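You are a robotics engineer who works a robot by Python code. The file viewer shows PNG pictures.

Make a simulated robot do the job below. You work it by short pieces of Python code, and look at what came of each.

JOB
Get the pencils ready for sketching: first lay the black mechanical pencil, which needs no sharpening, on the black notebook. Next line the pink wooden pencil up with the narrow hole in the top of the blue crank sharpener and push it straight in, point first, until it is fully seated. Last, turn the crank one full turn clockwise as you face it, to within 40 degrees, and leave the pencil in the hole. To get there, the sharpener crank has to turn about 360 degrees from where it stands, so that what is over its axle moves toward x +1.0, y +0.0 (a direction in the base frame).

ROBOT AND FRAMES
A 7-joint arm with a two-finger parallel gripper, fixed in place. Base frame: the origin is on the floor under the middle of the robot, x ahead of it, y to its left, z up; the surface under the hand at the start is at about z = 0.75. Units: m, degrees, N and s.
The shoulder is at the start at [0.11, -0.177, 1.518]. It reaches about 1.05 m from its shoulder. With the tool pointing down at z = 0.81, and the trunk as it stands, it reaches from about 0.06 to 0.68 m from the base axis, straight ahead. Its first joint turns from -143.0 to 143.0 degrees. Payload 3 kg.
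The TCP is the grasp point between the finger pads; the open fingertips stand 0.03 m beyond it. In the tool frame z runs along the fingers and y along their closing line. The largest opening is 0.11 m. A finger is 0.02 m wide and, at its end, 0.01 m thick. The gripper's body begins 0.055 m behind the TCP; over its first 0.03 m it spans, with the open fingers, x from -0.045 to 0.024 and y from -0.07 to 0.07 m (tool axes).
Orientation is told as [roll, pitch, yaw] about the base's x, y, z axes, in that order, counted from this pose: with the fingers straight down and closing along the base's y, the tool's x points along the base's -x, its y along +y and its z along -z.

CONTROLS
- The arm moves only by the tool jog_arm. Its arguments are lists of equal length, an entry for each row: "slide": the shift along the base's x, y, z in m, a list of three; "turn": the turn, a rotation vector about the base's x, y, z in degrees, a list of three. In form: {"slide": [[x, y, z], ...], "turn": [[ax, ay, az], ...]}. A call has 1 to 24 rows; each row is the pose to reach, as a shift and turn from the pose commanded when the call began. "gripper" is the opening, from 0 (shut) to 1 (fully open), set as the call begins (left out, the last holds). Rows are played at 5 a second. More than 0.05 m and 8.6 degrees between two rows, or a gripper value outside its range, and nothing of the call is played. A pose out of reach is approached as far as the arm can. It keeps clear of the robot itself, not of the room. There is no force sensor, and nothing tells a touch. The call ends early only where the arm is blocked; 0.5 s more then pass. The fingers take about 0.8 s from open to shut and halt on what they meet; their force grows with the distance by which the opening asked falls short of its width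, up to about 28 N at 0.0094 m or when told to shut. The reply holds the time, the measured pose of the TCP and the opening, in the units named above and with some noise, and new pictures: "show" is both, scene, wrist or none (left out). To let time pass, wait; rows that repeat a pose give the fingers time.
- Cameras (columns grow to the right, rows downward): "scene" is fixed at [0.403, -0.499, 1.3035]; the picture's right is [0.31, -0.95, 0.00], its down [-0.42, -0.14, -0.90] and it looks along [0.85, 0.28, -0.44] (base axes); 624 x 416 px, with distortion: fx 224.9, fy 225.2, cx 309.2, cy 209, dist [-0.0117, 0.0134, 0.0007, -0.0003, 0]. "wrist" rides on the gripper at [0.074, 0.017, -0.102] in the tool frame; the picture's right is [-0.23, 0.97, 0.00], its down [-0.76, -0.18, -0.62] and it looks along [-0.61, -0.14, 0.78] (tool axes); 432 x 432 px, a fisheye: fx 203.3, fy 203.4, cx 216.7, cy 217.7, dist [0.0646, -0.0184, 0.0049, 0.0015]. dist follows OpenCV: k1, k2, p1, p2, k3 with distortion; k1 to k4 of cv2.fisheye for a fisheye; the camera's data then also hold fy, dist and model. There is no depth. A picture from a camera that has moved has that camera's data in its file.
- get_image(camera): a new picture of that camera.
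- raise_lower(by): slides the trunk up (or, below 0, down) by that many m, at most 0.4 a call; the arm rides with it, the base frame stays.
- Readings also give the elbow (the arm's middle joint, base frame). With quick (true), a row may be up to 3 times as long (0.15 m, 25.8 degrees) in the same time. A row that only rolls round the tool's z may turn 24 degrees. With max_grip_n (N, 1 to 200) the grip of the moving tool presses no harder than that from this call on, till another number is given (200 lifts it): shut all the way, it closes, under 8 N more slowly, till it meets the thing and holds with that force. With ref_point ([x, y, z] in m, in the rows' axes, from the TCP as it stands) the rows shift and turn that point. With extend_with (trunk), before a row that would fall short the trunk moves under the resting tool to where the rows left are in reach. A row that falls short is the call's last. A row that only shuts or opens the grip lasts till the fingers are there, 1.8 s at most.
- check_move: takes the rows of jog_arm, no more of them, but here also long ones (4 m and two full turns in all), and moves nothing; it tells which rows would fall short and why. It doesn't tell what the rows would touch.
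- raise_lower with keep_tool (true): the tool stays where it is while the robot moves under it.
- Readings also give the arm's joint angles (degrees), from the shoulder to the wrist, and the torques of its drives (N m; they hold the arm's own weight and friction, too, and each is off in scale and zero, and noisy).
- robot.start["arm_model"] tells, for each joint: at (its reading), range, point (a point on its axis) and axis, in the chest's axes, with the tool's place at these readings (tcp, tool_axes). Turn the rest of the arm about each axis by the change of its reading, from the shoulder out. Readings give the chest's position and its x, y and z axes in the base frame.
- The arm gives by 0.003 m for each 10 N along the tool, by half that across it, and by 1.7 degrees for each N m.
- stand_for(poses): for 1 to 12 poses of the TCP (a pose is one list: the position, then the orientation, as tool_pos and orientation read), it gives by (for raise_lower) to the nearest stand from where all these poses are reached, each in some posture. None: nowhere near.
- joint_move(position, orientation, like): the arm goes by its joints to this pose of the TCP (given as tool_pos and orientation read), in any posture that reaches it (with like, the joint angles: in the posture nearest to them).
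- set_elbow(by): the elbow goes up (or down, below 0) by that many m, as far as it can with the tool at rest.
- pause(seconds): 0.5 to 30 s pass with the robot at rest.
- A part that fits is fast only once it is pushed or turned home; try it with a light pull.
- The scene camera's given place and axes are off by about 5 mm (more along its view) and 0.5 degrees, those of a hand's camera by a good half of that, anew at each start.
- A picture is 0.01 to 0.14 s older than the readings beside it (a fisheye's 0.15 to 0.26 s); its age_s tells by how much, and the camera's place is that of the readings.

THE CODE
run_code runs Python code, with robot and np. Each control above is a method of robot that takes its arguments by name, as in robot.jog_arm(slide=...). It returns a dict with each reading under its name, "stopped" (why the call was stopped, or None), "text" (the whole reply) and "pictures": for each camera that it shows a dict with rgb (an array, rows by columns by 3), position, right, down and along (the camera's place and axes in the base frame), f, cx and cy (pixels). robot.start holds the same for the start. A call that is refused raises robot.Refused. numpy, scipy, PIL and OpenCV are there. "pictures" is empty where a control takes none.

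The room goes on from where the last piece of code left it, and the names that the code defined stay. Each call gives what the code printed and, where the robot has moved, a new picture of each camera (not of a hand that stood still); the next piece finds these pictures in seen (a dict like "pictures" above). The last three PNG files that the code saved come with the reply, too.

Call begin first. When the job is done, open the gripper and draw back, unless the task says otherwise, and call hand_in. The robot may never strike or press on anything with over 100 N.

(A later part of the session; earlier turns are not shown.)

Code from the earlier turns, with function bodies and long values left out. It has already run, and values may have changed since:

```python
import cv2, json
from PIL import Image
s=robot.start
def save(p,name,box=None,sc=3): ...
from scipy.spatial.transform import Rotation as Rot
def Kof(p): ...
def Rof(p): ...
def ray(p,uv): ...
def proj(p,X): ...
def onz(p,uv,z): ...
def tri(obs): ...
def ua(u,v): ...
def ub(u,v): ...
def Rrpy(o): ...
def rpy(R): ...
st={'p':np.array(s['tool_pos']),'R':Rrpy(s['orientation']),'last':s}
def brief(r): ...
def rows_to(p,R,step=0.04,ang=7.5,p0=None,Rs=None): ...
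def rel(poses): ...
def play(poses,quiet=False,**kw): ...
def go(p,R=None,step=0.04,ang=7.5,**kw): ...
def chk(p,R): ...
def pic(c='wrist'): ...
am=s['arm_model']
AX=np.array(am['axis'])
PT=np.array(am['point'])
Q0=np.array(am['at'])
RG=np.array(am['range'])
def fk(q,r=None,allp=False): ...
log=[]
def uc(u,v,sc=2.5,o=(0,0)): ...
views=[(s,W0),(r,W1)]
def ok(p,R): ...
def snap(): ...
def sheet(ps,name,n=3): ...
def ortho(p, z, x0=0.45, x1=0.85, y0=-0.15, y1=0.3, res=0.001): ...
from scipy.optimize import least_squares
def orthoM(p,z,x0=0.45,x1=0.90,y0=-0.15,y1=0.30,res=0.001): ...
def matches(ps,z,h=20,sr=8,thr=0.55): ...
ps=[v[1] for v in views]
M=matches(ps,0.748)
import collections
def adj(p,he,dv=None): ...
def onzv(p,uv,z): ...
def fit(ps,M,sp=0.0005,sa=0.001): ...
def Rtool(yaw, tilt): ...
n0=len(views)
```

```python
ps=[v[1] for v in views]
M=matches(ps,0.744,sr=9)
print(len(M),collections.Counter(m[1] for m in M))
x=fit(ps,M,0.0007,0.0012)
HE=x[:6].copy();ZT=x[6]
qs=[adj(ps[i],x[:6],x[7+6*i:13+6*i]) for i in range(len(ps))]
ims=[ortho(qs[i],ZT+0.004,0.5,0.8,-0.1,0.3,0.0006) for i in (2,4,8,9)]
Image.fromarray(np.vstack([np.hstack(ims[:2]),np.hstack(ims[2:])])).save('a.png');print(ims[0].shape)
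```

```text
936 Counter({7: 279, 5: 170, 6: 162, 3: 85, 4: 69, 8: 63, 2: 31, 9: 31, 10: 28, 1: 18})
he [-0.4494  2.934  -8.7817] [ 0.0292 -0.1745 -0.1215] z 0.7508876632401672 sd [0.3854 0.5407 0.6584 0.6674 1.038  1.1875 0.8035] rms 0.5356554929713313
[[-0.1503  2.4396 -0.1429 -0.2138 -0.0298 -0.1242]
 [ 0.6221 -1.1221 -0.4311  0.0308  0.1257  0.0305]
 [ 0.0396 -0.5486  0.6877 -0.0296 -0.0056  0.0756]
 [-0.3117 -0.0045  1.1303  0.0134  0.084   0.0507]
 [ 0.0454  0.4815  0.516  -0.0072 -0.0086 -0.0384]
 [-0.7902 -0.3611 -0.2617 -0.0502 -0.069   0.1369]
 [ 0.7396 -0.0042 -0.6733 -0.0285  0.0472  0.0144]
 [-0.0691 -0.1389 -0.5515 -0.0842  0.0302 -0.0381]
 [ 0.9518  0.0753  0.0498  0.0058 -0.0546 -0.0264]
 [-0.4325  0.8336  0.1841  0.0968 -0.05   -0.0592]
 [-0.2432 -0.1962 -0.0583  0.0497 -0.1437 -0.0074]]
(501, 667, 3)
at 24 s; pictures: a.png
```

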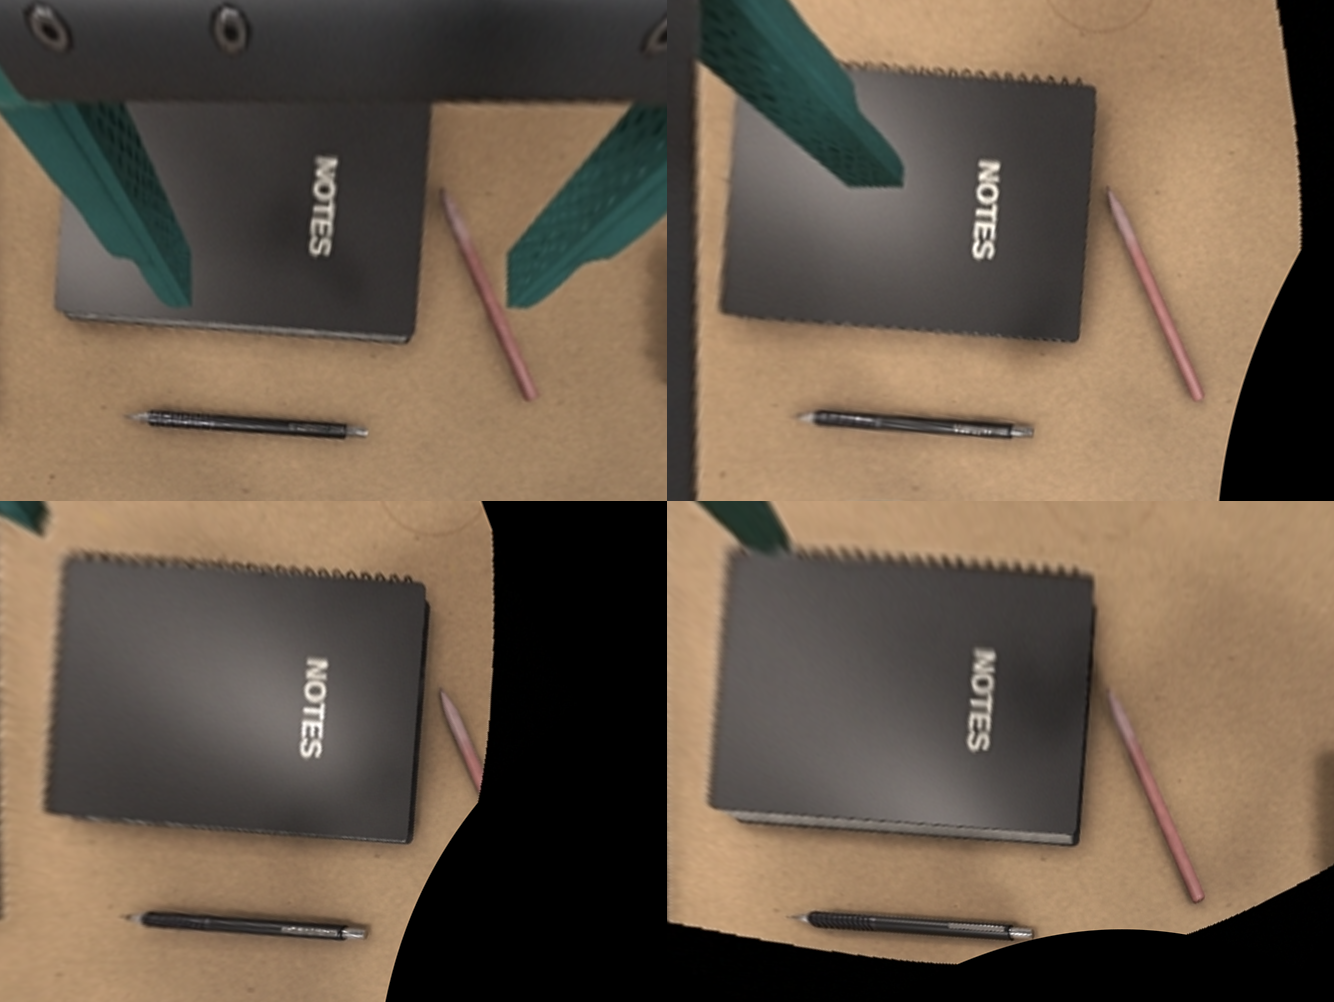

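```python
# nominal camera in the tool frame (mean over the views)
Ts=[(Rrpy(r['orientation']).T@(p['position']-r['tool_pos']),Rrpy(r['orientation']).T@Rof(p)) for r,p in views]
print(np.array([t[0] for t in Ts]))
CT=dict(ps[0]);CT['position']=np.mean([t[0] for t in Ts],0)
Rm=Rot.from_matrix([t[1] for t in Ts]).mean().as_matrix();CT['right'],CT['down'],CT['along']=Rm.T
print(CT['position'],Rm.T)
CT['position']=np.array([0.074,0.017,-0.102])
CTa=adj(CT,HE);print(CTa['position'])
def draw(p,name,box,sc,pts=(),lines=()):
    im=cv2.resize(p['rgb'][box[1]:box[3],box[0]:box[2]],None,fx=sc,fy=sc,interpolation=cv2.INTER_CUBIC).copy()
    f=lambda uv:(int(round(((uv[0]-box[0]+.5)*sc-.5)*16)),int(round(((uv[1]-box[1]+.5)*sc-.5)*16)))
    for uv,c in pts: cv2.circle(im,f(uv),40,c,-1,cv2.LINE_AA,4)
    for uvs,c in lines:
        for a,b in zip(uvs[:-1],uvs[1:]): cv2.line(im,f(a),f(b),c,1,cv2.LINE_AA,4)
    if name: Image.fromarray(im).save(name)
    return im
P=[(xx_,yy_,0.03) for xx_ in(-0.01,0.01) for yy_ in (-0.055,0.055)]
draw(ps[5],'a.png',(110,140,340,250),6,[(proj(CT,q),(255,0,0)) for q in P]+[(proj(CTa,q),(255,255,0)) for q in P]);
```

```text
[[ 0.0715  0.0178 -0.1016]
 [ 0.0727  0.0187 -0.1022]
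 [ 0.0718  0.0183 -0.1019]
 [ 0.0719  0.017  -0.1019]
 [ 0.0745  0.0161 -0.1023]
 [ 0.0722  0.0152 -0.1031]
 [ 0.0726  0.0152 -0.1029]
 [ 0.0732  0.0162 -0.1022]
 [ 0.0728  0.0168 -0.1023]
 [ 0.0718  0.0159 -0.1029]
 [ 0.0726  0.0175 -0.1017]]
[ 0.0725  0.0168 -0.1023] [[-0.2278  0.9737  0.    ]
 [-0.7615 -0.1781 -0.6232]
 [-0.6068 -0.142   0.7821]]
[ 0.0772  0.0173 -0.1107]
at 24 s; pictures: a.png
```

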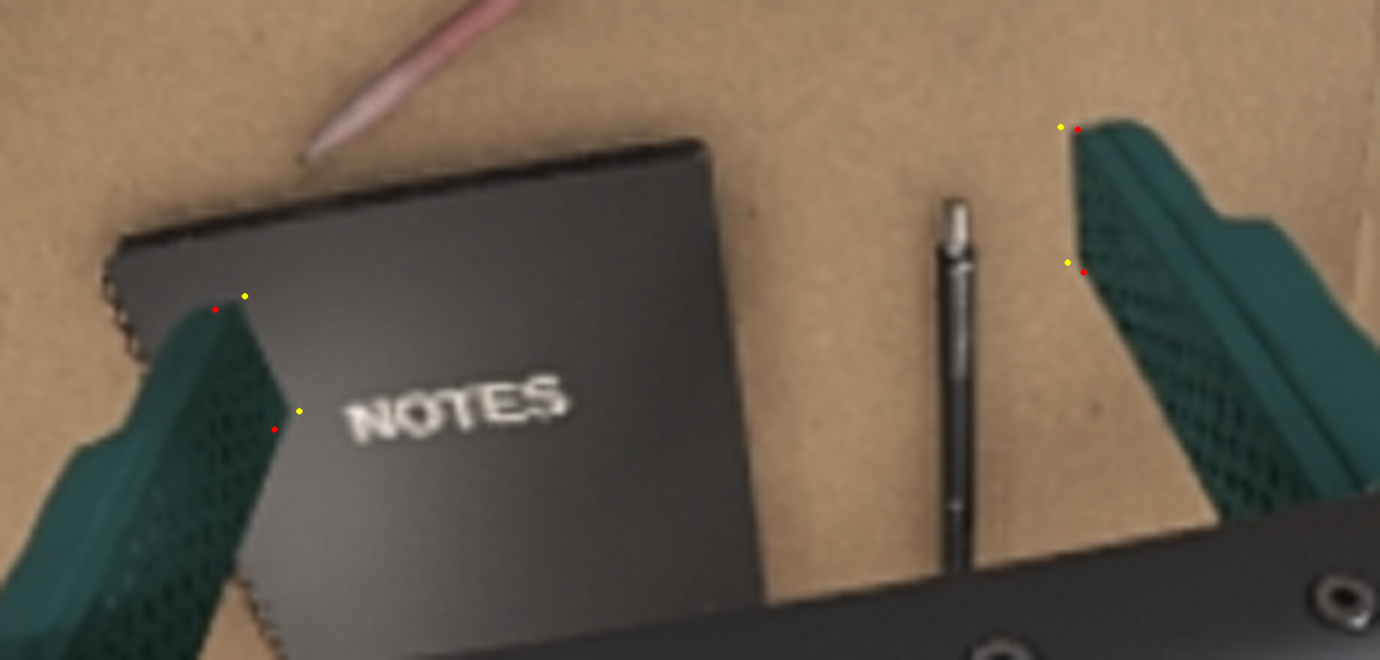

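```python
def plane_h(qa,box,zs,res=0.0005):
    out=[]
    for z in zs:
        I=[cv2.cvtColor(ortho(q,z,*box,res),cv2.COLOR_RGB2GRAY).astype(np.float32) for q in qa]
        I=[(i-cv2.GaussianBlur(i,(0,0),6)) for i in I];I=[i/np.linalg.norm(i) for i in I]
        out.append(np.linalg.norm(np.mean(I,0)))
    return zs[int(np.argmax(out))],max(out)
print('notebook top',plane_h([qs[i] for i in (1,2,4,5,6,8,9,10)],(0.635,0.715,0.09,0.125),np.arange(0.75,0.775,0.0005)))
PM=np.array([0.5453,0.150]);RM=Rtool(266.4,0)
ok([*PM,0.78],RM);ok([0.675,0.155,0.79],RM)
go([0.58,0.10,0.90],Rtool(220,-15))
go([*PM,0.83],RM,gripper=0.4);p=snap()
q=adj(p,HE)
Image.fromarray(ortho(q,ZT+0.0045,0.49,0.62,0.05,0.25,0.0002)).save('a.png')
```

```text
notebook top (np.float64(0.7629999999999986), np.float32(0.9624498))
[0.675, 0.155, 0.79] would fall short: row 1 (row 1: the arm can't take that pose from this posture; short by 0.027 m and 13.0 degrees; the last pose is in reach with the trunk moved by -0.15 m; with extend_with the robot looks for a place from which the rows are in reach)
t 26.3 pos [0.5799, 0.1024, 0.9002] ori [-0.1, -15.2, 40.0] w 0.1102 q [-3.8, 6.2, -27.0, 21.5, -45.0, -31.1, -31.5] tq [0.06, 12.6, -8.16, 2.04, 0.27, 0.25, 0.05] stopped None
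t 28.4 pos [0.5457, 0.1496, 0.8315] ori [0.0, 0.1, 86.1] w 0.0438 q [-1.7, 11.3, -23.9, 11.6, -37.9, -30.3, -53.7] tq [0.53, 14.11, -8.75, 2.44, 0.11, 0.04, 0.02] stopped None
at 29 s; pictures: scene, wrist, a.png
```

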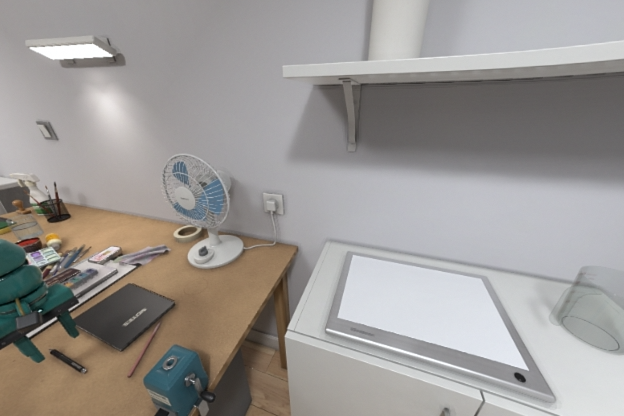

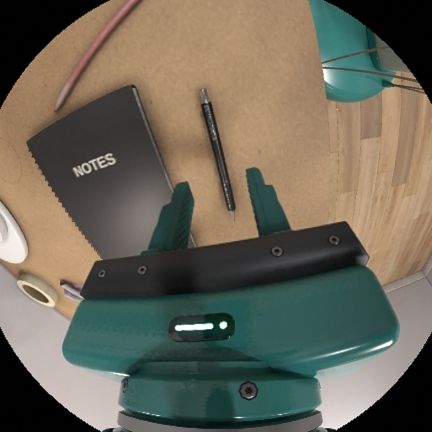

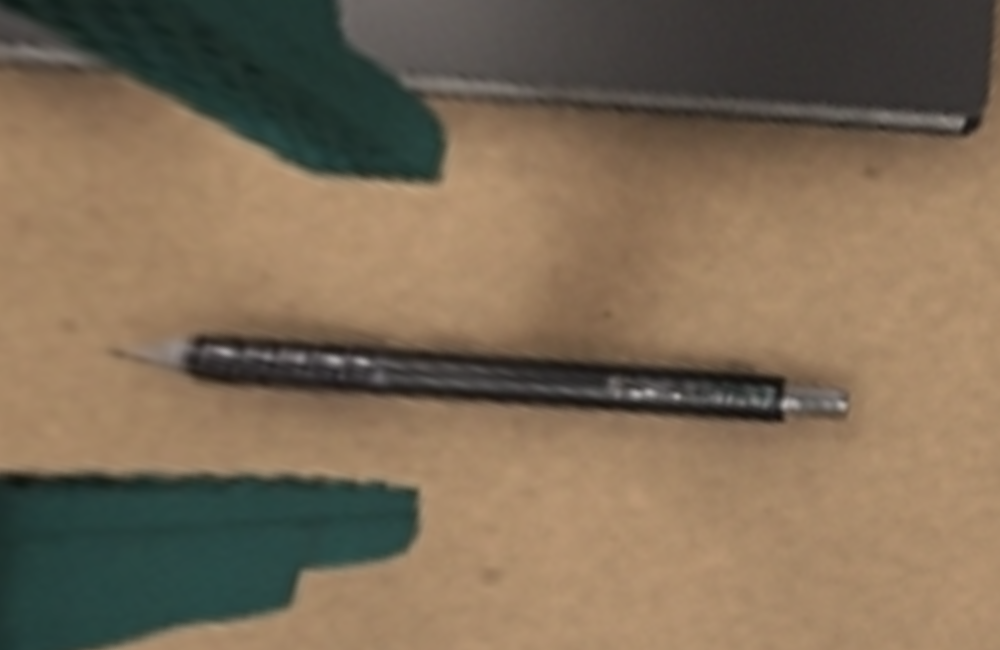

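```python
r=robot.raise_lower(by=-0.12,keep_tool=True);print(r['text']);st['last']=r
ok([0.675,0.155,0.79],RM)
PM=np.array([0.5447,0.150])
seq=[]
for z in (0.80,0.788,0.785,0.783):
    go([*PM,z],RM,step=0.015);p=snap();seq.append((z,p));print(p['position'])
save(p,'a.png',(100,60,340,260),5)
```

```text
clock: 31.3
tool_pos: [0.5457, 0.1499, 0.8317]
orientation: [0.0, 0.0, 86.1]
grip_width: 0.0438
joint angles: [-5.8, 11.0, -29.2, 17.8, -50.4, -37.3, -63.2]
joint torques: [0.4, 13.61, -8.1, 2.28, 0.07, -0.09, 0.02]
elbow: [0.3459, 0.0656, 1.0489]
trunk travel left (down, up): [-0.705, 0.185]
chest position: [0.0025, -0.0005, 1.311]
chest axes: [[1.0, 0.0, -0.0014], [0.0, 1.0, 0.0003], [0.0014, -0.0003, 1.0]]
t 32.4 pos [0.5464, 0.1493, 0.801] ori [0.1, 0.0, 86.1] w 0.0438 q [-4.4, 10.6, -28.3, 16.7, -48.0, -35.8, -61.5] tq [-0.25, 14.1, -8.69, 1.51, -0.06, -0.04, -0.07] stopped None
[0.5242 0.0778 0.9027]
t 33.5 pos [0.5462, 0.1512, 0.7884] ori [0.0, 0.1, 86.0] w 0.0438 q [-3.8, 10.5, -27.9, 16.1, -46.9, -35.1, -60.4] tq [-0.41, 13.42, -8.82, 1.62, -0.06, 0.03, -0.04] stopped None
[0.5237 0.0796 0.8912]
t 34.4 pos [0.5465, 0.1497, 0.7858] ori [0.0, 0.1, 86.0] w 0.0438 q [-3.6, 10.5, -27.8, 16.0, -46.6, -34.9, -60.3] tq [0.27, 13.25, -8.79, 2.02, 0.04, 0.01, -0.04] stopped None
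[0.5233 0.0786 0.8881]
t 35.5 pos [0.5462, 0.151, 0.7829] ori [0.0, 0.0, 86.0] w 0.0438 q [-3.5, 10.4, -27.7, 15.9, -46.5, -34.8, -60.3] tq [-0.55, 14.15, -8.94, 1.82, -0.06, -0.04, -0.03] stopped None
[0.5236 0.0772 0.8849]
at 36 s; pictures: scene, wrist, a.png
```

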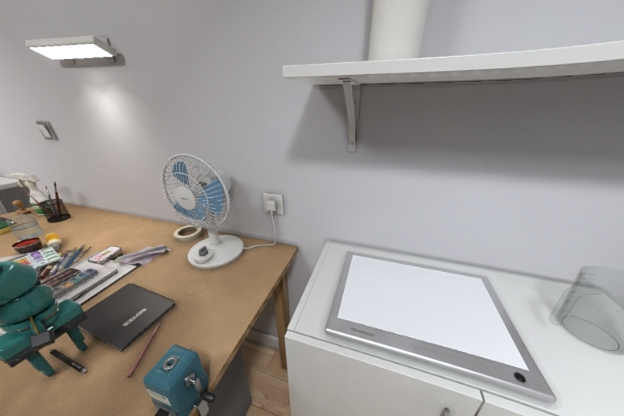

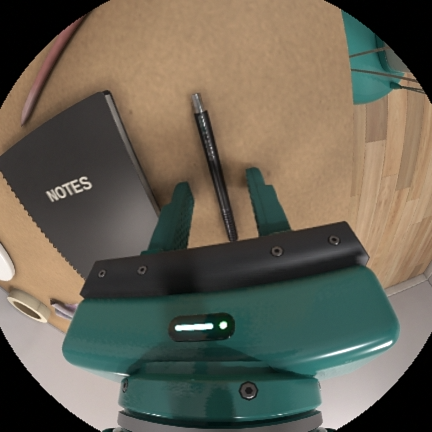

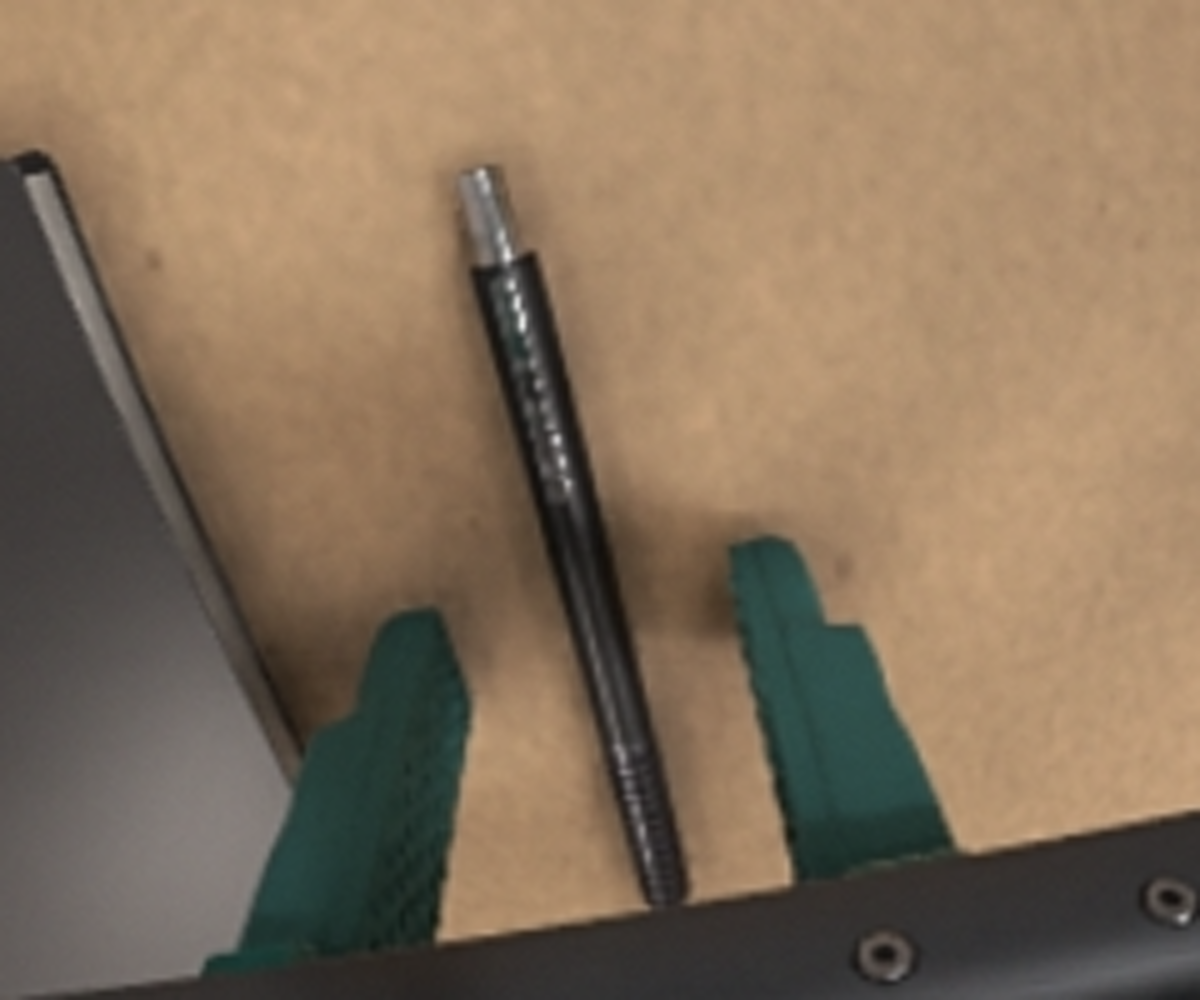

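```python
def vis_dz(pa,pb):
    # motion of the camera from pa to pb by aligning table orthophotos, both rendered with pa's pose
    qa=adj(pa,HE);qb=dict(qa);qb['rgb']=pb['rgb']
    c=qa['position'];box=(c[0]-0.05,c[0]+0.06,c[1]-0.06,c[1]+0.045)
    A,B=[cv2.cvtColor(ortho(q,ZT,*box,0.0005),cv2.COLOR_RGB2GRAY).astype(np.float32) for q in (qa,qb)]
    A,B=[cv2.GaussianBlur(i,(0,0),1.2)-cv2.GaussianBlur(i,(0,0),8) for i in (A,B)]
    cc,Wm=cv2.findTransformECC(A,B,np.eye(2,3,dtype=np.float32),cv2.MOTION_AFFINE,(3,100,1e-6),None,1)
    sc=np.sqrt(np.linalg.det(Wm[:,:2]));h=c[2]-ZT
    return round(float((h/sc-h)*1000),2),round(cc,2)
print(vis_dz(seq[-2][1],seq[-1][1]))
for z in (0.782,0.781,0.780,0.779):
    r=go([*PM,z],RM,step=0.015);p=snap();seq.append((z,p));d=vis_dz(seq[-2][1],p);print(z,d,views[-1][0]['joint torques'])
    if views[-1][0]['joint torques'][1]<11.5: break
```

```text
(-1.66, 0.99)
t 37.2 pos [0.5456, 0.1518, 0.7829] ori [0.0, 0.0, 86.1] w 0.0438 q [-3.6, 10.4, -27.7, 15.9, -46.5, -34.8, -60.2] tq [0.31, 14.01, -8.36, 2.62, 0.02, 0.09, 0.06] stopped None
0.782 (-0.32, 0.99) [0.17, 13.58, -8.87, 2.22, 0.0, 0.04, 0.06]
t 38.1 pos [0.5445, 0.1513, 0.7812] ori [0.0, 0.0, 86.1] w 0.0438 q [-3.6, 10.4, -27.7, 15.8, -46.4, -34.7, -60.1] tq [-0.15, 13.77, -9.11, 1.88, -0.03, 0.03, 0.01] stopped None
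0.781 (-0.22, 0.99) [0.07, 13.6, -8.63, 2.03, -0.01, 0.05, 0.02]
t 39.2 pos [0.5462, 0.1519, 0.7818] ori [0.0, 0.0, 86.1] w 0.0438 q [-3.4, 10.4, -27.6, 15.8, -46.2, -34.7, -60.1] tq [0.32, 13.28, -8.72, 2.37, 0.04, -0.03, 0.01] stopped None
0.78 (-1.05, 0.99) [0.03, 13.79, -8.96, 2.32, 0.03, 0.06, 0.0]
t 40.3 pos [0.545, 0.1515, 0.781] ori [0.0, 0.0, 86.1] w 0.0439 q [-3.5, 10.4, -27.6, 15.8, -46.3, -34.6, -60.2] tq [0.02, 10.16, -7.16, 0.52, -0.13, -0.98, -0.03] stopped None
0.779 (-0.25, 0.99) [0.17, 9.97, -6.79, 0.83, -0.08, -1.02, 0.03]
at 41 s; pictures: scene, wrist
```

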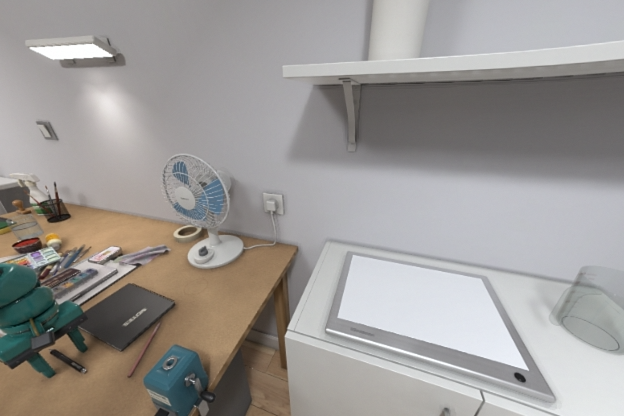

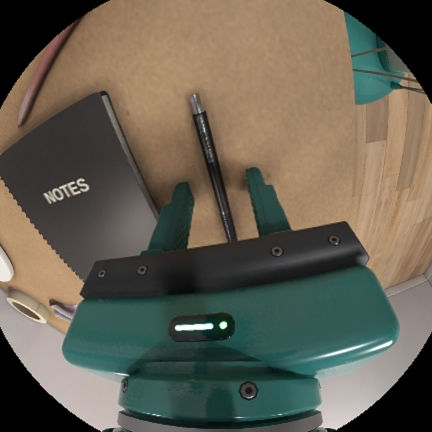

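```python
go([*PM,0.7815],RM)
def hold(n=5,**kw): return play([(st['p'],st['R'])]*n,**kw)
hold(8,gripper=0.0,max_grip_n=15)
hold(3)
go([*PM,0.82],RM,step=0.012)
p=snap();save(p,'a.png',(100,60,340,260),5)
```

```text
t 41.3 pos [0.544, 0.1491, 0.7829] ori [0.0, 0.0, 86.1] w 0.0438 q [-3.7, 10.4, -27.7, 16.0, -46.6, -34.8, -60.5] tq [0.48, 13.64, -8.53, 2.04, 0.1, 0.06, 0.07] stopped None
t 44.9 pos [0.544, 0.1494, 0.7833] ori [0.1, -0.3, 86.1] w 0.008 q [-3.7, 10.3, -27.7, 16.0, -46.5, -34.8, -60.5] tq [-0.13, 9.17, -7.48, 0.09, 0.08, -0.83, 0.06] stopped None
t 45.6 pos [0.544, 0.1494, 0.7833] ori [0.1, -0.3, 86.1] w 0.008 q [-3.7, 10.3, -27.7, 16.0, -46.5, -34.8, -60.5] tq [-0.01, 9.47, -7.43, 0.55, 0.06, -0.6, 0.01] stopped None
t 46.9 pos [0.5461, 0.1511, 0.8203] ori [0.1, -0.3, 86.1] w 0.008 q [-5.9, 10.8, -28.6, 17.7, -49.2, -36.9, -62.9] tq [0.63, 14.19, -7.96, 2.43, 0.08, 0.08, 0.09] stopped None
at 47 s; pictures: scene, wrist, a.png
```

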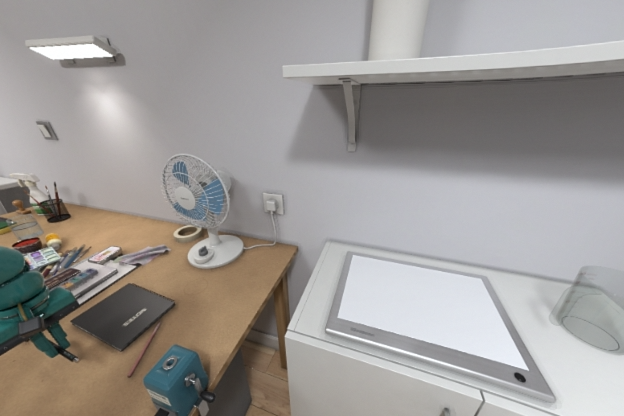

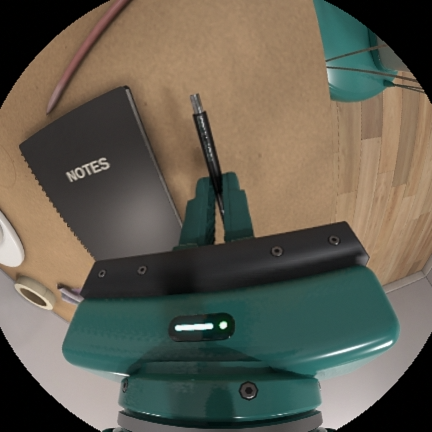

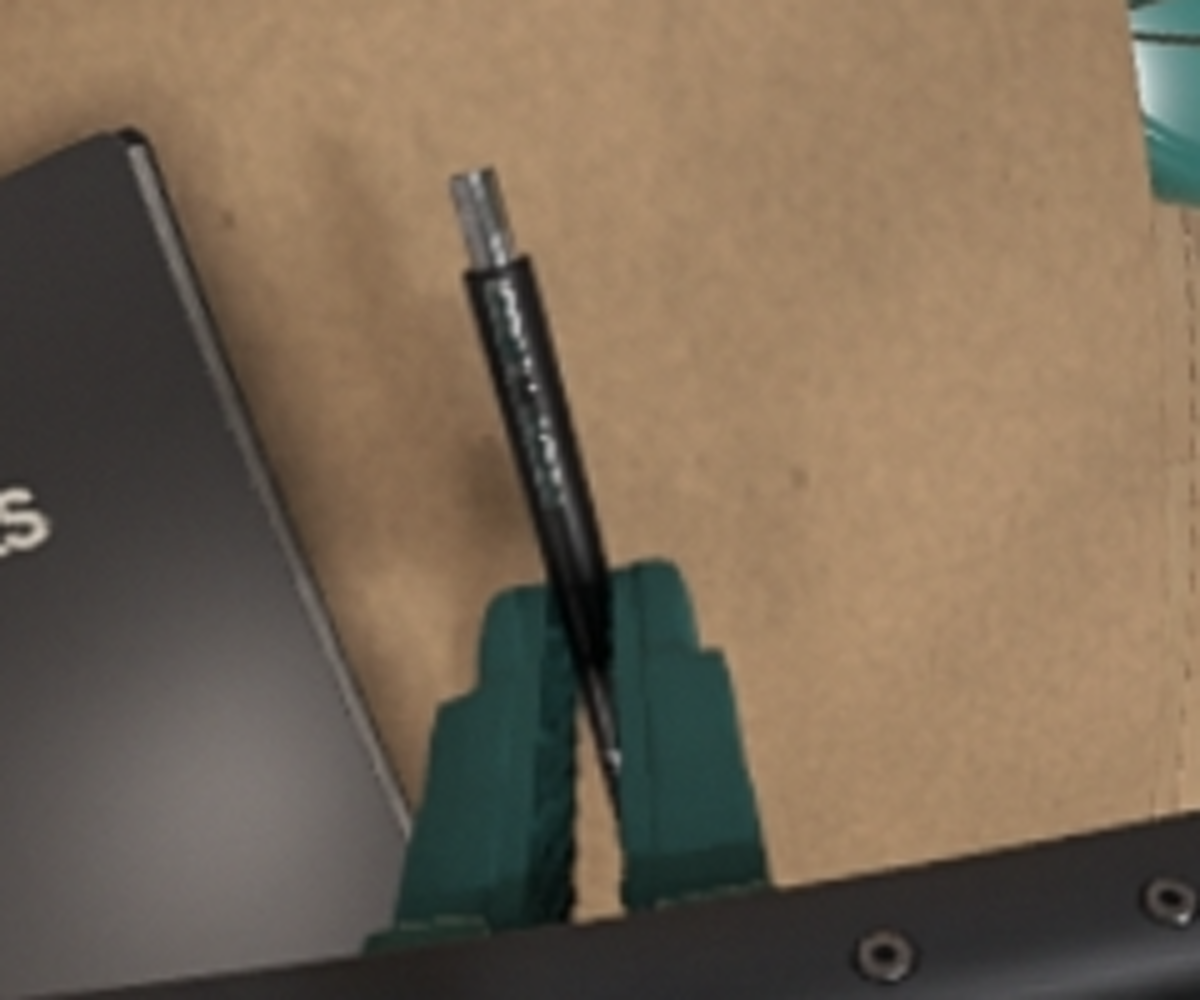

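```python
PN=[0.675,0.157]
go([*PN,0.82],RM,step=0.025)
r=go([*PN,0.799],RM,step=0.01)
t0=r['joint torques']
for z in (0.7965,0.795,0.794,0.793,0.792):
    r=go([*PN,z],RM)
    if r['joint torques'][1]<t0[1]-1.8: print('touch',z);break
p=snap();save(p,'a.png',(100,60,340,260),5)
```

```text
t 49.4 pos [0.6773, 0.1581, 0.8223] ori [-0.2, 0.1, 86.2] w 0.008 q [-12.5, 25.4, -12.2, 1.2, -6.0, -27.3, -49.3] tq [0.6, 20.48, -1.8, 2.85, -0.12, -0.05, 0.1] stopped None
t 51.2 pos [0.6756, 0.157, 0.7999] ori [-0.2, 0.1, 86.2] w 0.008 q [-18.8, 25.1, -7.9, 0.7, -4.3, -26.2, -51.3] tq [0.36, 21.48, -0.83, 2.93, -0.07, 0.05, 0.05] stopped None
t 51.9 pos [0.6762, 0.1572, 0.7989] ori [-0.2, 0.1, 86.2] w 0.008 q [-20.4, 25.1, -6.8, 0.7, -3.8, -26.1, -51.9] tq [0.68, 21.81, -1.47, 2.76, -0.04, 0.0, 0.1] stopped None
t 52.3 pos [0.6763, 0.1569, 0.7952] ori [-0.3, 0.0, 86.2] w 0.008 q [-20.2, 25.8, -7.0, -0.7, -3.3, -25.0, -51.6] tq [0.61, 18.31, -0.83, 3.77, -0.02, -0.63, 0.08] stopped None
touch 0.795
at 53 s; pictures: scene, wrist, a.png
```

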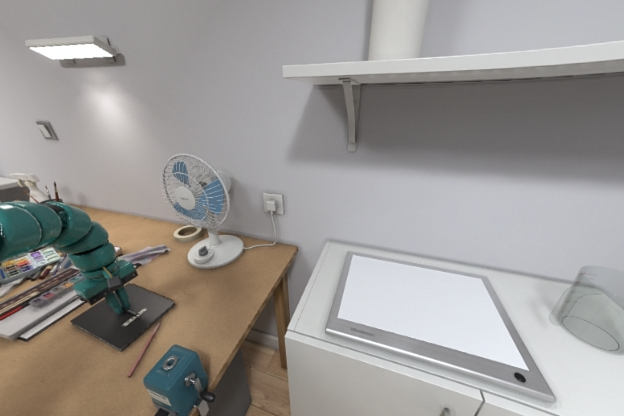

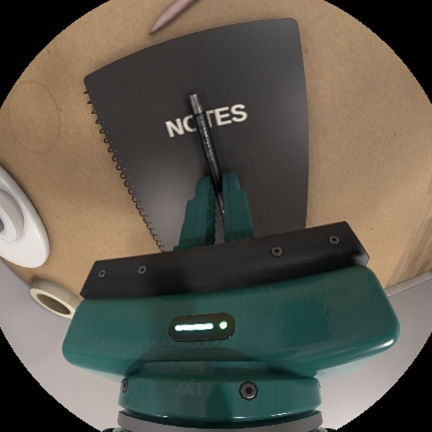

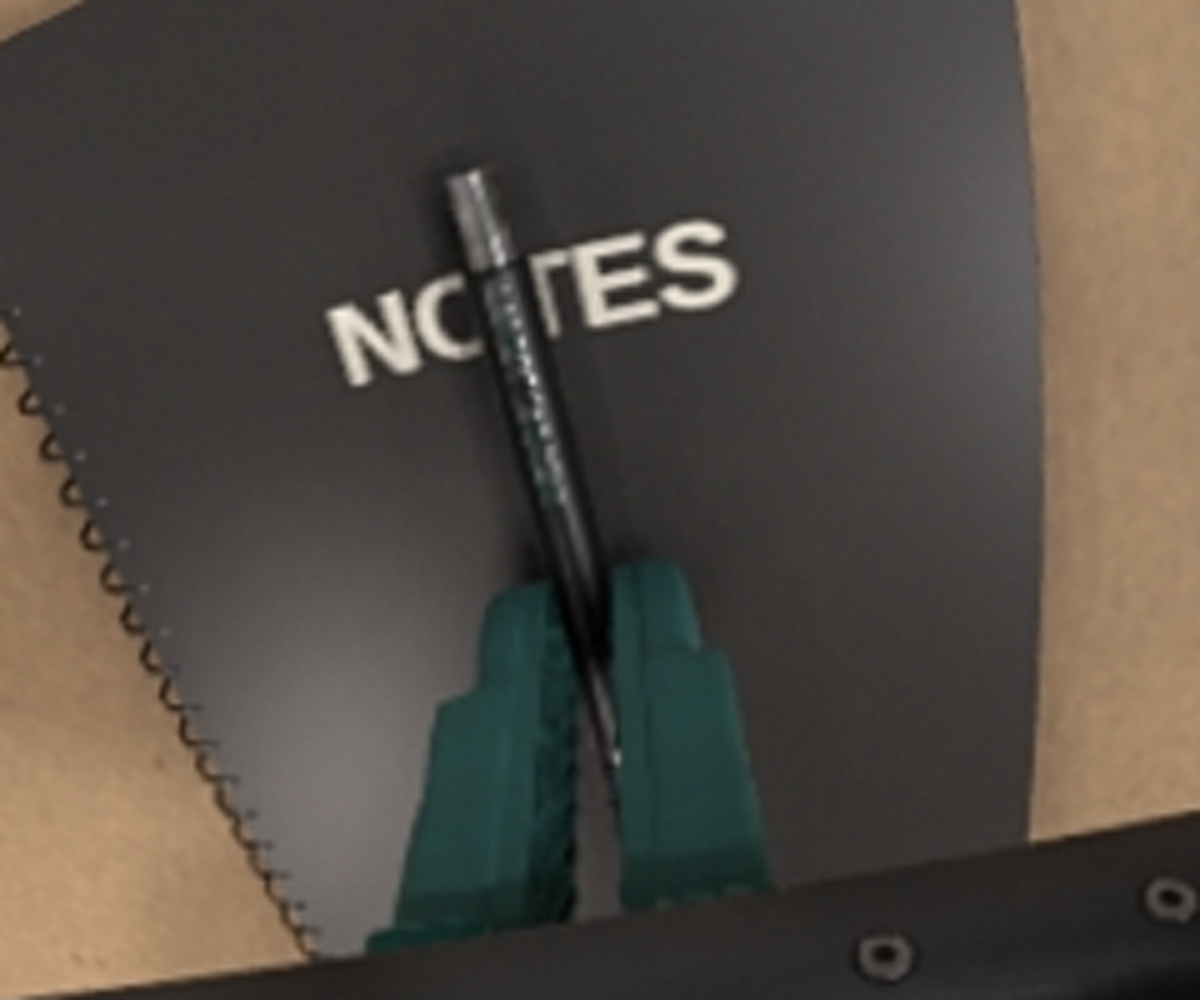

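```python
hold(4,gripper=0.13)
hold(4,gripper=0.3)
go([*PN,0.82],RM,step=0.01)
go([0.66,0.13,0.87],RM)
p=snap();save(p,'a.png',(100,60,340,260),5)
```

```text
t 54.2 pos [0.6756, 0.1569, 0.7961] ori [-0.2, 0.1, 86.2] w 0.0141 q [-19.8, 26.0, -7.2, -1.0, -3.3, -24.8, -51.4] tq [0.09, 21.15, -0.9, 2.67, 0.03, 0.02, -0.01] stopped None
t 55.6 pos [0.6761, 0.1568, 0.7961] ori [-0.1, 0.1, 86.2] w 0.0334 q [-20.1, 25.8, -7.0, -0.7, -3.3, -25.1, -51.7] tq [0.13, 20.99, -0.66, 2.74, -0.03, 0.03, -0.01] stopped None
t 56.8 pos [0.6764, 0.1578, 0.8217] ori [-0.2, 0.0, 86.2] w 0.0334 q [-16.8, 28.7, -9.5, -4.0, -1.6, -23.3, -49.9] tq [0.05, 19.28, -0.13, 2.11, 0.05, -0.08, -0.06] stopped None
t 58.3 pos [0.6597, 0.129, 0.8702] ori [0.0, -0.3, 86.3] w 0.0334 q [-3.7, 34.5, -19.4, -10.3, 9.7, -19.8, -49.5] tq [0.22, 18.09, 2.2, 1.98, 0.03, 0.02, -0.06] stopped None
at 59 s; pictures: scene, wrist, a.png
```

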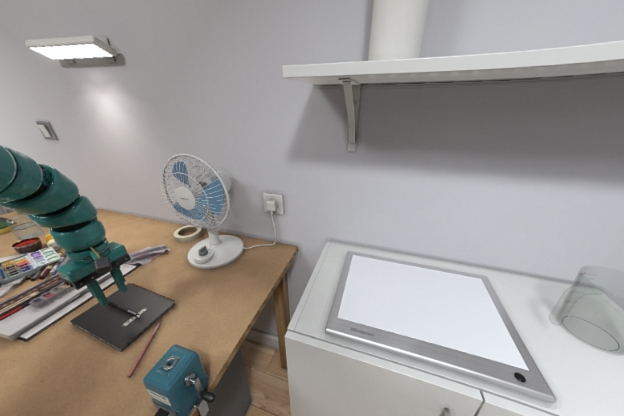

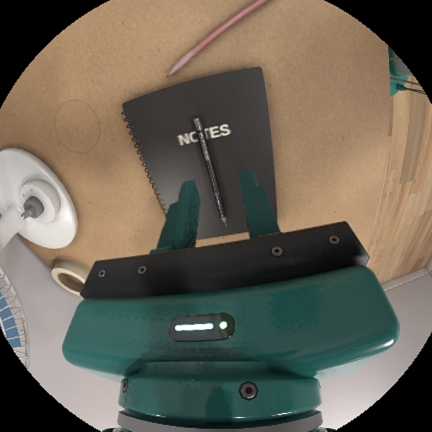

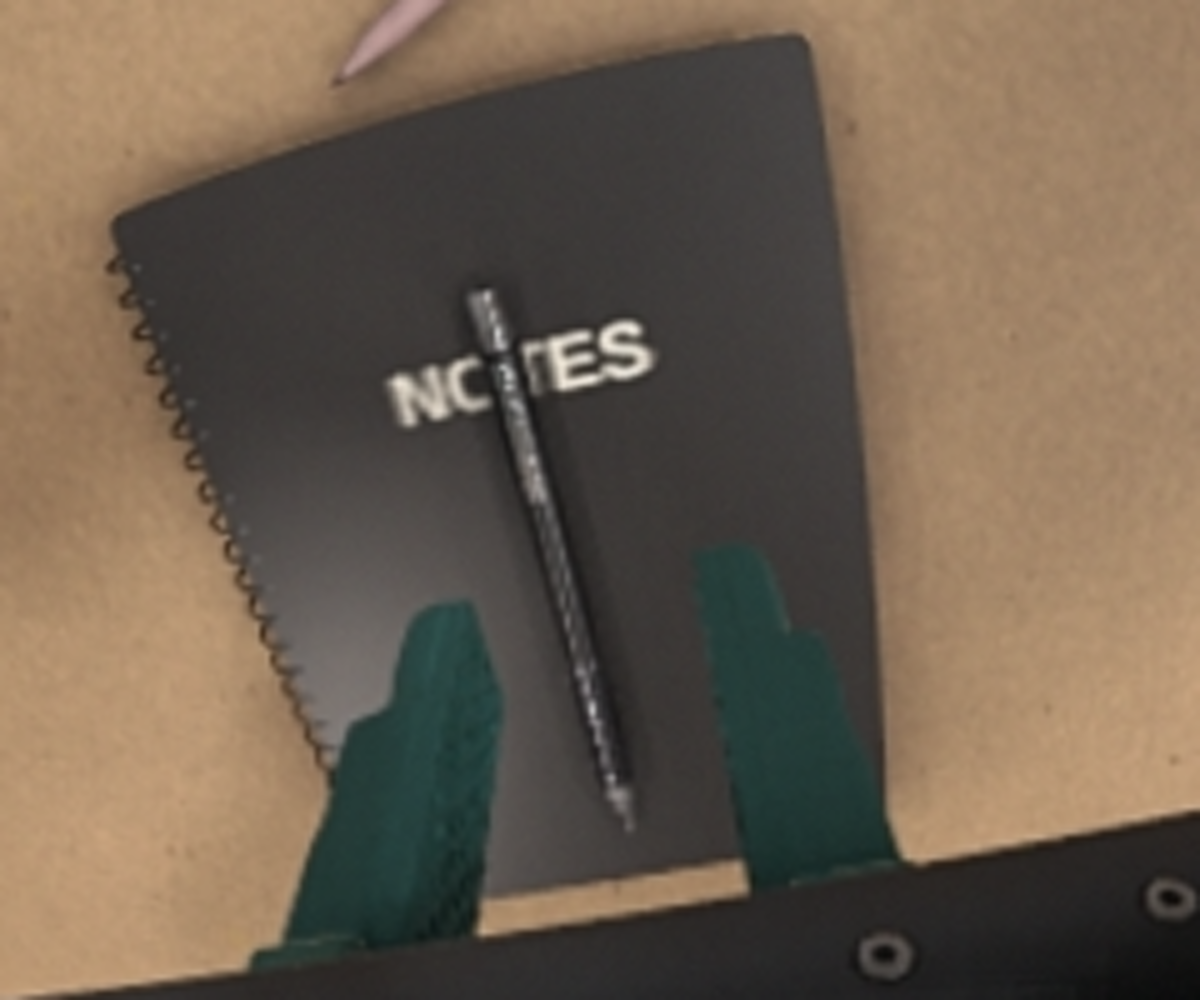

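```python
go([0.62,0.08,0.88],RM,gripper=1.0)
r=robot.raise_lower(by=0.12,keep_tool=True);print(r['text']);st['last']=r
for p_,R in [([0.60,-0.05,0.94],Rtool(266,0)),([0.58,-0.11,0.94],Rtool(266,0)),([0.6,-0.16,0.94],Rtool(180,0)),([0.60,-0.2,0.93],Rtool(270,-30)),([0.60,-0.2,0.93],Rtool(180,-30))]:
    print(ok(p_,R))
```

```text
t 60.6 pos [0.6226, 0.0804, 0.8815] ori [0.2, -0.1, 86.5] w 0.1101 q [19.4, 37.6, -36.3, -10.5, 26.0, -19.4, -49.0] tq [0.15, 11.72, 5.65, 1.95, 0.0, 0.0, 0.01] stopped None
clock: 61.0
tool_pos: [0.6226, 0.0805, 0.8815]
orientation: [0.2, -0.1, 86.5]
grip_width: 0.1101
joint angles: [19.4, 37.6, -36.3, -10.5, 26.0, -19.4, -49.0]
joint torques: [0.21, 11.65, 5.43, 2.12, 0.02, 0.0, 0.02]
elbow: [0.4901, -0.022, 1.2554]
out of reach, approached as far as the arm can: row 1
trunk travel left (down, up): [-0.705, 0.185]
chest position: [0.0032, -0.001, 1.313]
chest axes: [[1.0, 0.0, -0.0021], [0.0, 1.0, 0.0007], [0.0021, -0.0007, 1.0]]
[0.6, -0.05, 0.94] would fall short: row 1 (row 1: joint 2, 3 at its end (1 is at the shoulder); short by 0.143 m and 0.0 degrees; the last pose is in reach with the trunk moved by 0.05 m; with extend_with the robot looks for a place from which the rows are in reach)
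False
[0.58, -0.11, 0.94] would fall short: row 1 (row 1: joint 2, 3 at its end (1 is at the shoulder); short by 0.202 m and 0.0 degrees; the last pose is in reach with the trunk moved by 0.05 m; with extend_with the robot looks for a place from which the rows are in reach)
False
[0.6, -0.16, 0.94] would fall short: row 1 (row 1: joint 2, 3 at its end (1 is at the shoulder); short by 0.246 m and 86.0 degrees; the last pose is in reach with the trunk moved by 0.05 m; with extend_with the robot looks for a place from which the rows are in reach)
False
[0.6, -0.2, 0.93] would fall short: row 1 (row 1: joint 2, 3 at its end (1 is at the shoulder); short by 0.283 m and 30.0 degrees; another posture of the arm reaches the last pose; with extend_with the robot looks for a place from which the rows are in reach)
False
[0.6, -0.2, 0.93] would fall short: row 1 (row 1: joint 2, 3 at its end (1 is at the shoulder); short by 0.284 m and 90.0 degrees; another posture of the arm reaches the last pose; with extend_with the robot looks for a place from which the rows are in reach)
False
at 61 s; pictures: scene, wrist
```

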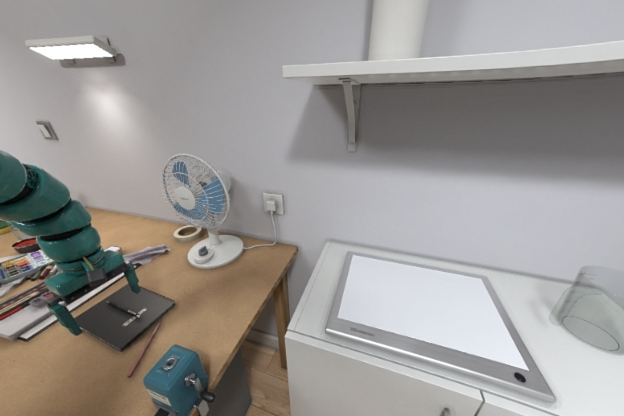

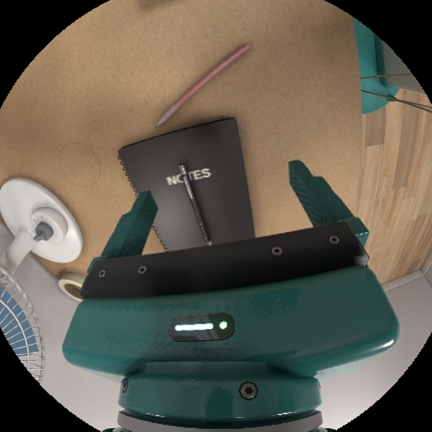

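```python
log.append(r)
data=[s]+log
NS=[1,3,2,4,1,3,1];AU=AX/np.linalg.norm(AX,axis=1)[:,None]
nxt=np.vstack([PT[1:],am['tcp']]);prv=np.vstack([PT[0]+[0,0,.1],PT[:-1]])
def build(par):
    segs=[];k=0
    for i in range(7):
        n=NS[i];a=AU[i]
        if n==1: segs.append((i,PT[i],a));continue
        d,ph,e1,e2=par[k:k+4];k+=4
        v=(nxt[i]-PT[i])/np.linalg.norm(nxt[i]-PT[i])+(PT[i]-prv[i])/np.linalg.norm(PT[i]-prv[i]);v-=a*(a@v);v/=np.linalg.norm(v)
        pts=[np.zeros(3)]
        for j in range(n-1): pts.append(pts[-1]+d*Rot.from_rotvec(a*(ph+np.radians(Q0[i])*(j-(n-2)/2))).apply(v))
        pts=np.array(pts);pts+=PT[i]-pts.mean(0)+e1*v+e2*np.cross(a,v)
        segs+=[(i,p_,a) for p_ in pts]
    return segs
def rod(a,t):
    K=np.array([[0,-a[2],a[1]],[a[2],0,-a[0]],[-a[1],a[0],0]]);return np.eye(3)+np.sin(t)*K+(1-np.cos(t))*K@K
TCP0=np.array(am['tcp']);TA0=np.array(am['tool_axes']).T
def fk2(q,c,C=np.eye(3),segs=None,jac=False):
    segs=segs or SEG
    R=np.eye(3);t=np.zeros(3);pts=[];axs=[]
    for i,p_,a in segs:
        pts.append(R@p_+t);axs.append(R@a)
        Ri=rod(a,np.radians(q[i]-Q0[i]));t=R@(p_-Ri@p_)+t;R=R@Ri
    P=C@(R@TCP0+t)+c;Rt=C@R@TA0;pts=np.array(pts)@C.T+c
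    if jac:
        J=np.zeros((6,7));axs=np.array(axs)@C.T
        for (i,_,_),p_,a in zip(segs,pts,axs): J[:3,i]+=np.cross(a,P-p_);J[3:,i]+=a
        return P,Rt,pts,J
    return P,Rt,pts
def resk(par):
    sg=build(par)
    o=[(fk2(d['joint angles'],np.array(d['chest position']),np.array(d['chest axes']).T,sg)[0]-d['tool_pos'])/0.001 for d in data]
    pp=par.reshape(-1,4)
    return np.concatenate(o+[(pp[:,0]-0.06)/0.05,pp[:,1]/0.5,pp[:,2:].ravel()/0.005])
so=least_squares(resk,np.tile([0.06,0,0,0],4));print(so.x.reshape(-1,4),np.sqrt(np.mean(so.fun**2)));SEG=build(so.x)
print(fk2(r['joint angles'],np.array(r['chest position']))[2])
```

```text
[[ 0.067  -0.3809 -0.0521  0.0067]
 [ 0.1975  0.8478 -0.0219 -0.0093]
 [ 0.0609  0.0138 -0.0907 -0.003 ]
 [ 0.0712  0.8594 -0.0498 -0.0051]] 2.8747175012866797
[[ 0.1097 -0.1758  1.3986]
 [ 0.123  -0.1805  1.3136]
 [ 0.1542 -0.1915  1.2554]
 [ 0.2124 -0.2121  1.2294]
 [ 0.2226 -0.1662  1.2436]
 [ 0.3878 -0.2424  1.3203]
 [ 0.372  -0.1482  1.2915]
 [ 0.4097 -0.1004  1.2913]
 [ 0.45   -0.056   1.2808]
 [ 0.4915 -0.0165  1.2603]
 [ 0.5351  0.0169  1.2261]
 [ 0.5524  0.03    1.1709]
 [ 0.6055  0.0705  1.1463]
 [ 0.6491  0.1037  1.1009]
 [ 0.6215  0.0826  1.0176]]
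at 61 s; pictures: none, as the robot has not moved
```

```python
def build(par):
    segs=[];k=0
    for i in range(7):
        n=NS[i];a=AU[i]
        if n==1: segs.append((i,PT[i],a));continue
        d,ph=par[k:k+2];k+=2
        v={1:np.cross(AU[1],AU[2]),2:np.cross(AU[2],AU[3]),3:AU[4],5:AU[6]}[i].copy()
        if v@(nxt[i]-PT[i])<0: v=-v
        v-=a*(a@v);v/=np.linalg.norm(v)
        pts=[PT[i]]
        for j in range(1,n): pts.append(pts[-1]-d*Rot.from_rotvec(a*(ph-np.radians(Q0[i])*j)).apply(v))
        segs+=[(i,p_,a) for p_ in pts[::-1]]
    return segs
def resk(par):
    sg=build(par)
    o=[(fk2(d['joint angles'],np.array(d['chest position']),np.array(d['chest axes']).T,sg)[0]-d['tool_pos'])/0.001 for d in data]
    pp=par.reshape(-1,2)
    return np.concatenate(o+[(pp[:,0]-0.06)/0.05,pp[:,1]/0.1])
so=least_squares(resk,np.tile([0.06,0],4));print(so.x.reshape(-1,2),np.sqrt(np.mean(so.fun**2)));SEG=build(so.x)
print(fk2(r['joint angles'],np.array(r['chest position']))[2]);print(np.array([g[1] for g in SEG]))
```

```text
[[ 0.0655  0.0342]
 [ 0.0708 -0.0089]
 [ 0.0661  0.0103]
 [ 0.0645  0.0034]] 1.085628298550484
[[ 0.1097 -0.1758  1.3986]
 [ 0.1068 -0.1748  1.3108]
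 [ 0.1462 -0.1888  1.2604]
 [ 0.2065 -0.21    1.2461]
 [ 0.2579 -0.2316  1.2697]
 [ 0.3212 -0.2089  1.2918]
 [ 0.3581 -0.1588  1.2969]
 [ 0.3999 -0.1076  1.2939]
 [ 0.4441 -0.0604  1.2799]
 [ 0.4893 -0.019   1.2552]
 [ 0.5333  0.0146  1.2206]
 [ 0.5729  0.0447  1.1881]
 [ 0.605   0.0692  1.1378]
 [ 0.6221  0.0822  1.0769]
 [ 0.622   0.082   1.0169]]
[[ 0.1065 -0.1748  0.0856]
 [ 0.1042 -0.1727 -0.0022]
 [ 0.1316 -0.1966 -0.0567]
 [ 0.1765 -0.2357 -0.084 ]
 [ 0.2197 -0.2778 -0.0787]
 [ 0.289  -0.2914 -0.0734]
 [ 0.3485 -0.2726 -0.0729]
 [ 0.4111 -0.2523 -0.0657]
 [ 0.4731 -0.2319 -0.0551]
 [ 0.5344 -0.2114 -0.041 ]
 [ 0.5941 -0.1912 -0.0244]
 [ 0.6489 -0.1727 -0.0104]
 [ 0.7064 -0.1534 -0.0324]
 [ 0.7417 -0.1417 -0.0851]
 [ 0.7419 -0.1418 -0.1451]]
at 61 s; pictures: none, as the robot has not moved
```

```python
MID=RG.mean(1);HALF=(RG[:,1]-RG[:,0])/2
def ik(p,R,cz,q0,w=0.02):
    c=np.array([0.003,-0.001,cz])
    def f(q):
        P,Rt,_=fk2(q,c)
        return np.r_[(P-p)*10,Rot.from_matrix(Rt@R.T).as_rotvec()*2,w*((q-MID)/HALF)**3*np.array([1,1,1,1,1,1,.3])]
    so=least_squares(f,np.clip(q0,RG[:,0]+.1,RG[:,1]-.1),bounds=(RG[:,0],RG[:,1]),max_nfev=60)
    return so.x,np.linalg.norm(so.fun[:6])
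rng=np.random.default_rng(0)
def ikall(p,R,cz,n=10):
    out=[]
    for i in range(n):
        q,e=ik(np.array(p),R,cz,MID+HALF*rng.uniform(-.7,.7,7))
        if e<0.01 and not any(np.abs(q-o).max()<8 for o in out): out.append(q)
    out.sort(key=lambda q:np.abs((q-MID)/HALF)[:6].max())
    return out
import time
for nm,p_,R in [('view',[0.58,-0.14,0.93],Rtool(266,0)),('grasp',[0.58,-0.01,0.78],Rtool(23,25)),('ins',[0.55,-0.16,0.95],Rtool(180,-65)),('crank',[0.57,-0.26,0.80],Rtool(270,-90)),('crank45',[0.57,-0.26,0.80],Rtool(270,-45))]:
    for cz in (1.19,1.34,1.49):
        for q in ikall(p_,R,cz,6)[:2]: print(nm,cz,np.round(q),round(np.abs((q-MID)/HALF)[:6].max(),2),fk2(q,np.array([0,0,cz]))[2][9])
```

```text
view 1.49 [ 21.   5. -28.  22. 125.  35.  75.] 0.89 [ 0.371  -0.0693  1.1697]
view 1.49 [ -30.    5.   28.   22. -124.   35.  123.] 0.89 [ 0.3861 -0.2433  1.1692]
grasp 1.19 [ -23.    6.   29.   32. -120.   35.   34.] 0.89 [ 0.3804 -0.2243  0.9214]
grasp 1.19 [-15.   6. -29.  33. 122.  35. -41.] 0.9 [0.2933 0.026  0.9234]
grasp 1.34 [ -34.    1.   22.   27.   36.  -28. -157.] 0.72 [ 0.3315 -0.2011  0.9713]
grasp 1.34 [ -4.   1. -22.  27. -33. -29. 150.] 0.74 [ 0.2695 -0.0238  0.9713]
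grasp 1.49 [ -46.    2.   17.   17.   27.  -18. -165.] 0.47 [ 0.3155 -0.1641  1.0595]
grasp 1.49 [  8.   2. -16.  17. -23. -19. 156.] 0.48 [ 0.2799 -0.064   1.0592]
ins 1.49 [  6.  -8. -12.  30.   8. -11. -34.] 0.73 [ 0.127  -0.1012  1.0507]
ins 1.49 [  17.   -9.  -23.   29. -163.   13.  113.] 0.99 [ 0.1533 -0.0471  1.0812]
crank 1.19 [  66.   24.  -16.   -6.   60.  -37. -131.] 0.96 [ 0.4036 -0.4753  0.9436]
crank45 1.19 [ -2.  10.  33.  17. -75.  39.  92.] 1.0 [ 0.3529 -0.4073  0.936 ]
crank45 1.34 [  75.   26.  -28.   -9.   35.  -23. -128.] 0.78 [ 0.4203 -0.4255  1.1267]
crank45 1.34 [ -2.  10.  24.  13. -97.  36.  73.] 0.93 [ 0.3594 -0.3739  1.0054]
at 61 s; pictures: none, as the robot has not moved
```

```python
def sync(r):
    st['last']=r;st['p']=np.array(r['tool_pos']);st['R']=Rrpy(r['orientation']);brief(r)
r=robot.raise_lower(by=0.175);sync(r)
cz=r['chest position'][2]
tp=np.array([0.64,0.0,1.02]);tR=Rtool(220,-25)
for q in ikall(tp,tR,cz,12): print(np.round(q),round(np.abs((q-MID)/HALF)[:6].max(),2))
qg,e=ik(tp,tR,cz,np.array([10,5,-25,22,-40,-25,-50.]));print(qg,e)
qn=np.array(r['joint angles'])
for t in np.linspace(0,1,7): print(fk2(qn+(qg-qn)*t,np.array(r['chest position']))[0])
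```

```text
t 63.7 pos [0.6247, 0.08, 1.0563] ori [0.2, -0.1, 86.5] w 0.1101 q [19.9, 37.5, -36.5, -10.3, 25.7, -19.5, -48.6] tq [0.38, 11.59, 5.16, 2.0, 0.06, 0.15, 0.05] stopped None
[-29.   7.  23.  26.  51. -31.  -0.] 0.8
[  6.   6. -28.  25. 140.  33. 130.] 0.86
[  2.   6. -24.  26. -33. -34. -48.] 0.88
[  2.2421   6.3597 -24.4502  26.2762 -33.2616 -34.2931 -47.5944] 0.00020598300423757898
[0.6216 0.0824 1.0567]
[0.6094 0.2114 1.0888]
[0.622  0.2807 1.1346]
[0.6563 0.2853 1.1616]
[0.6901 0.2299 1.1475]
[0.6926 0.1282 1.0924]
[0.6401 0.     1.02  ]
at 64 s; pictures: scene, wrist
```

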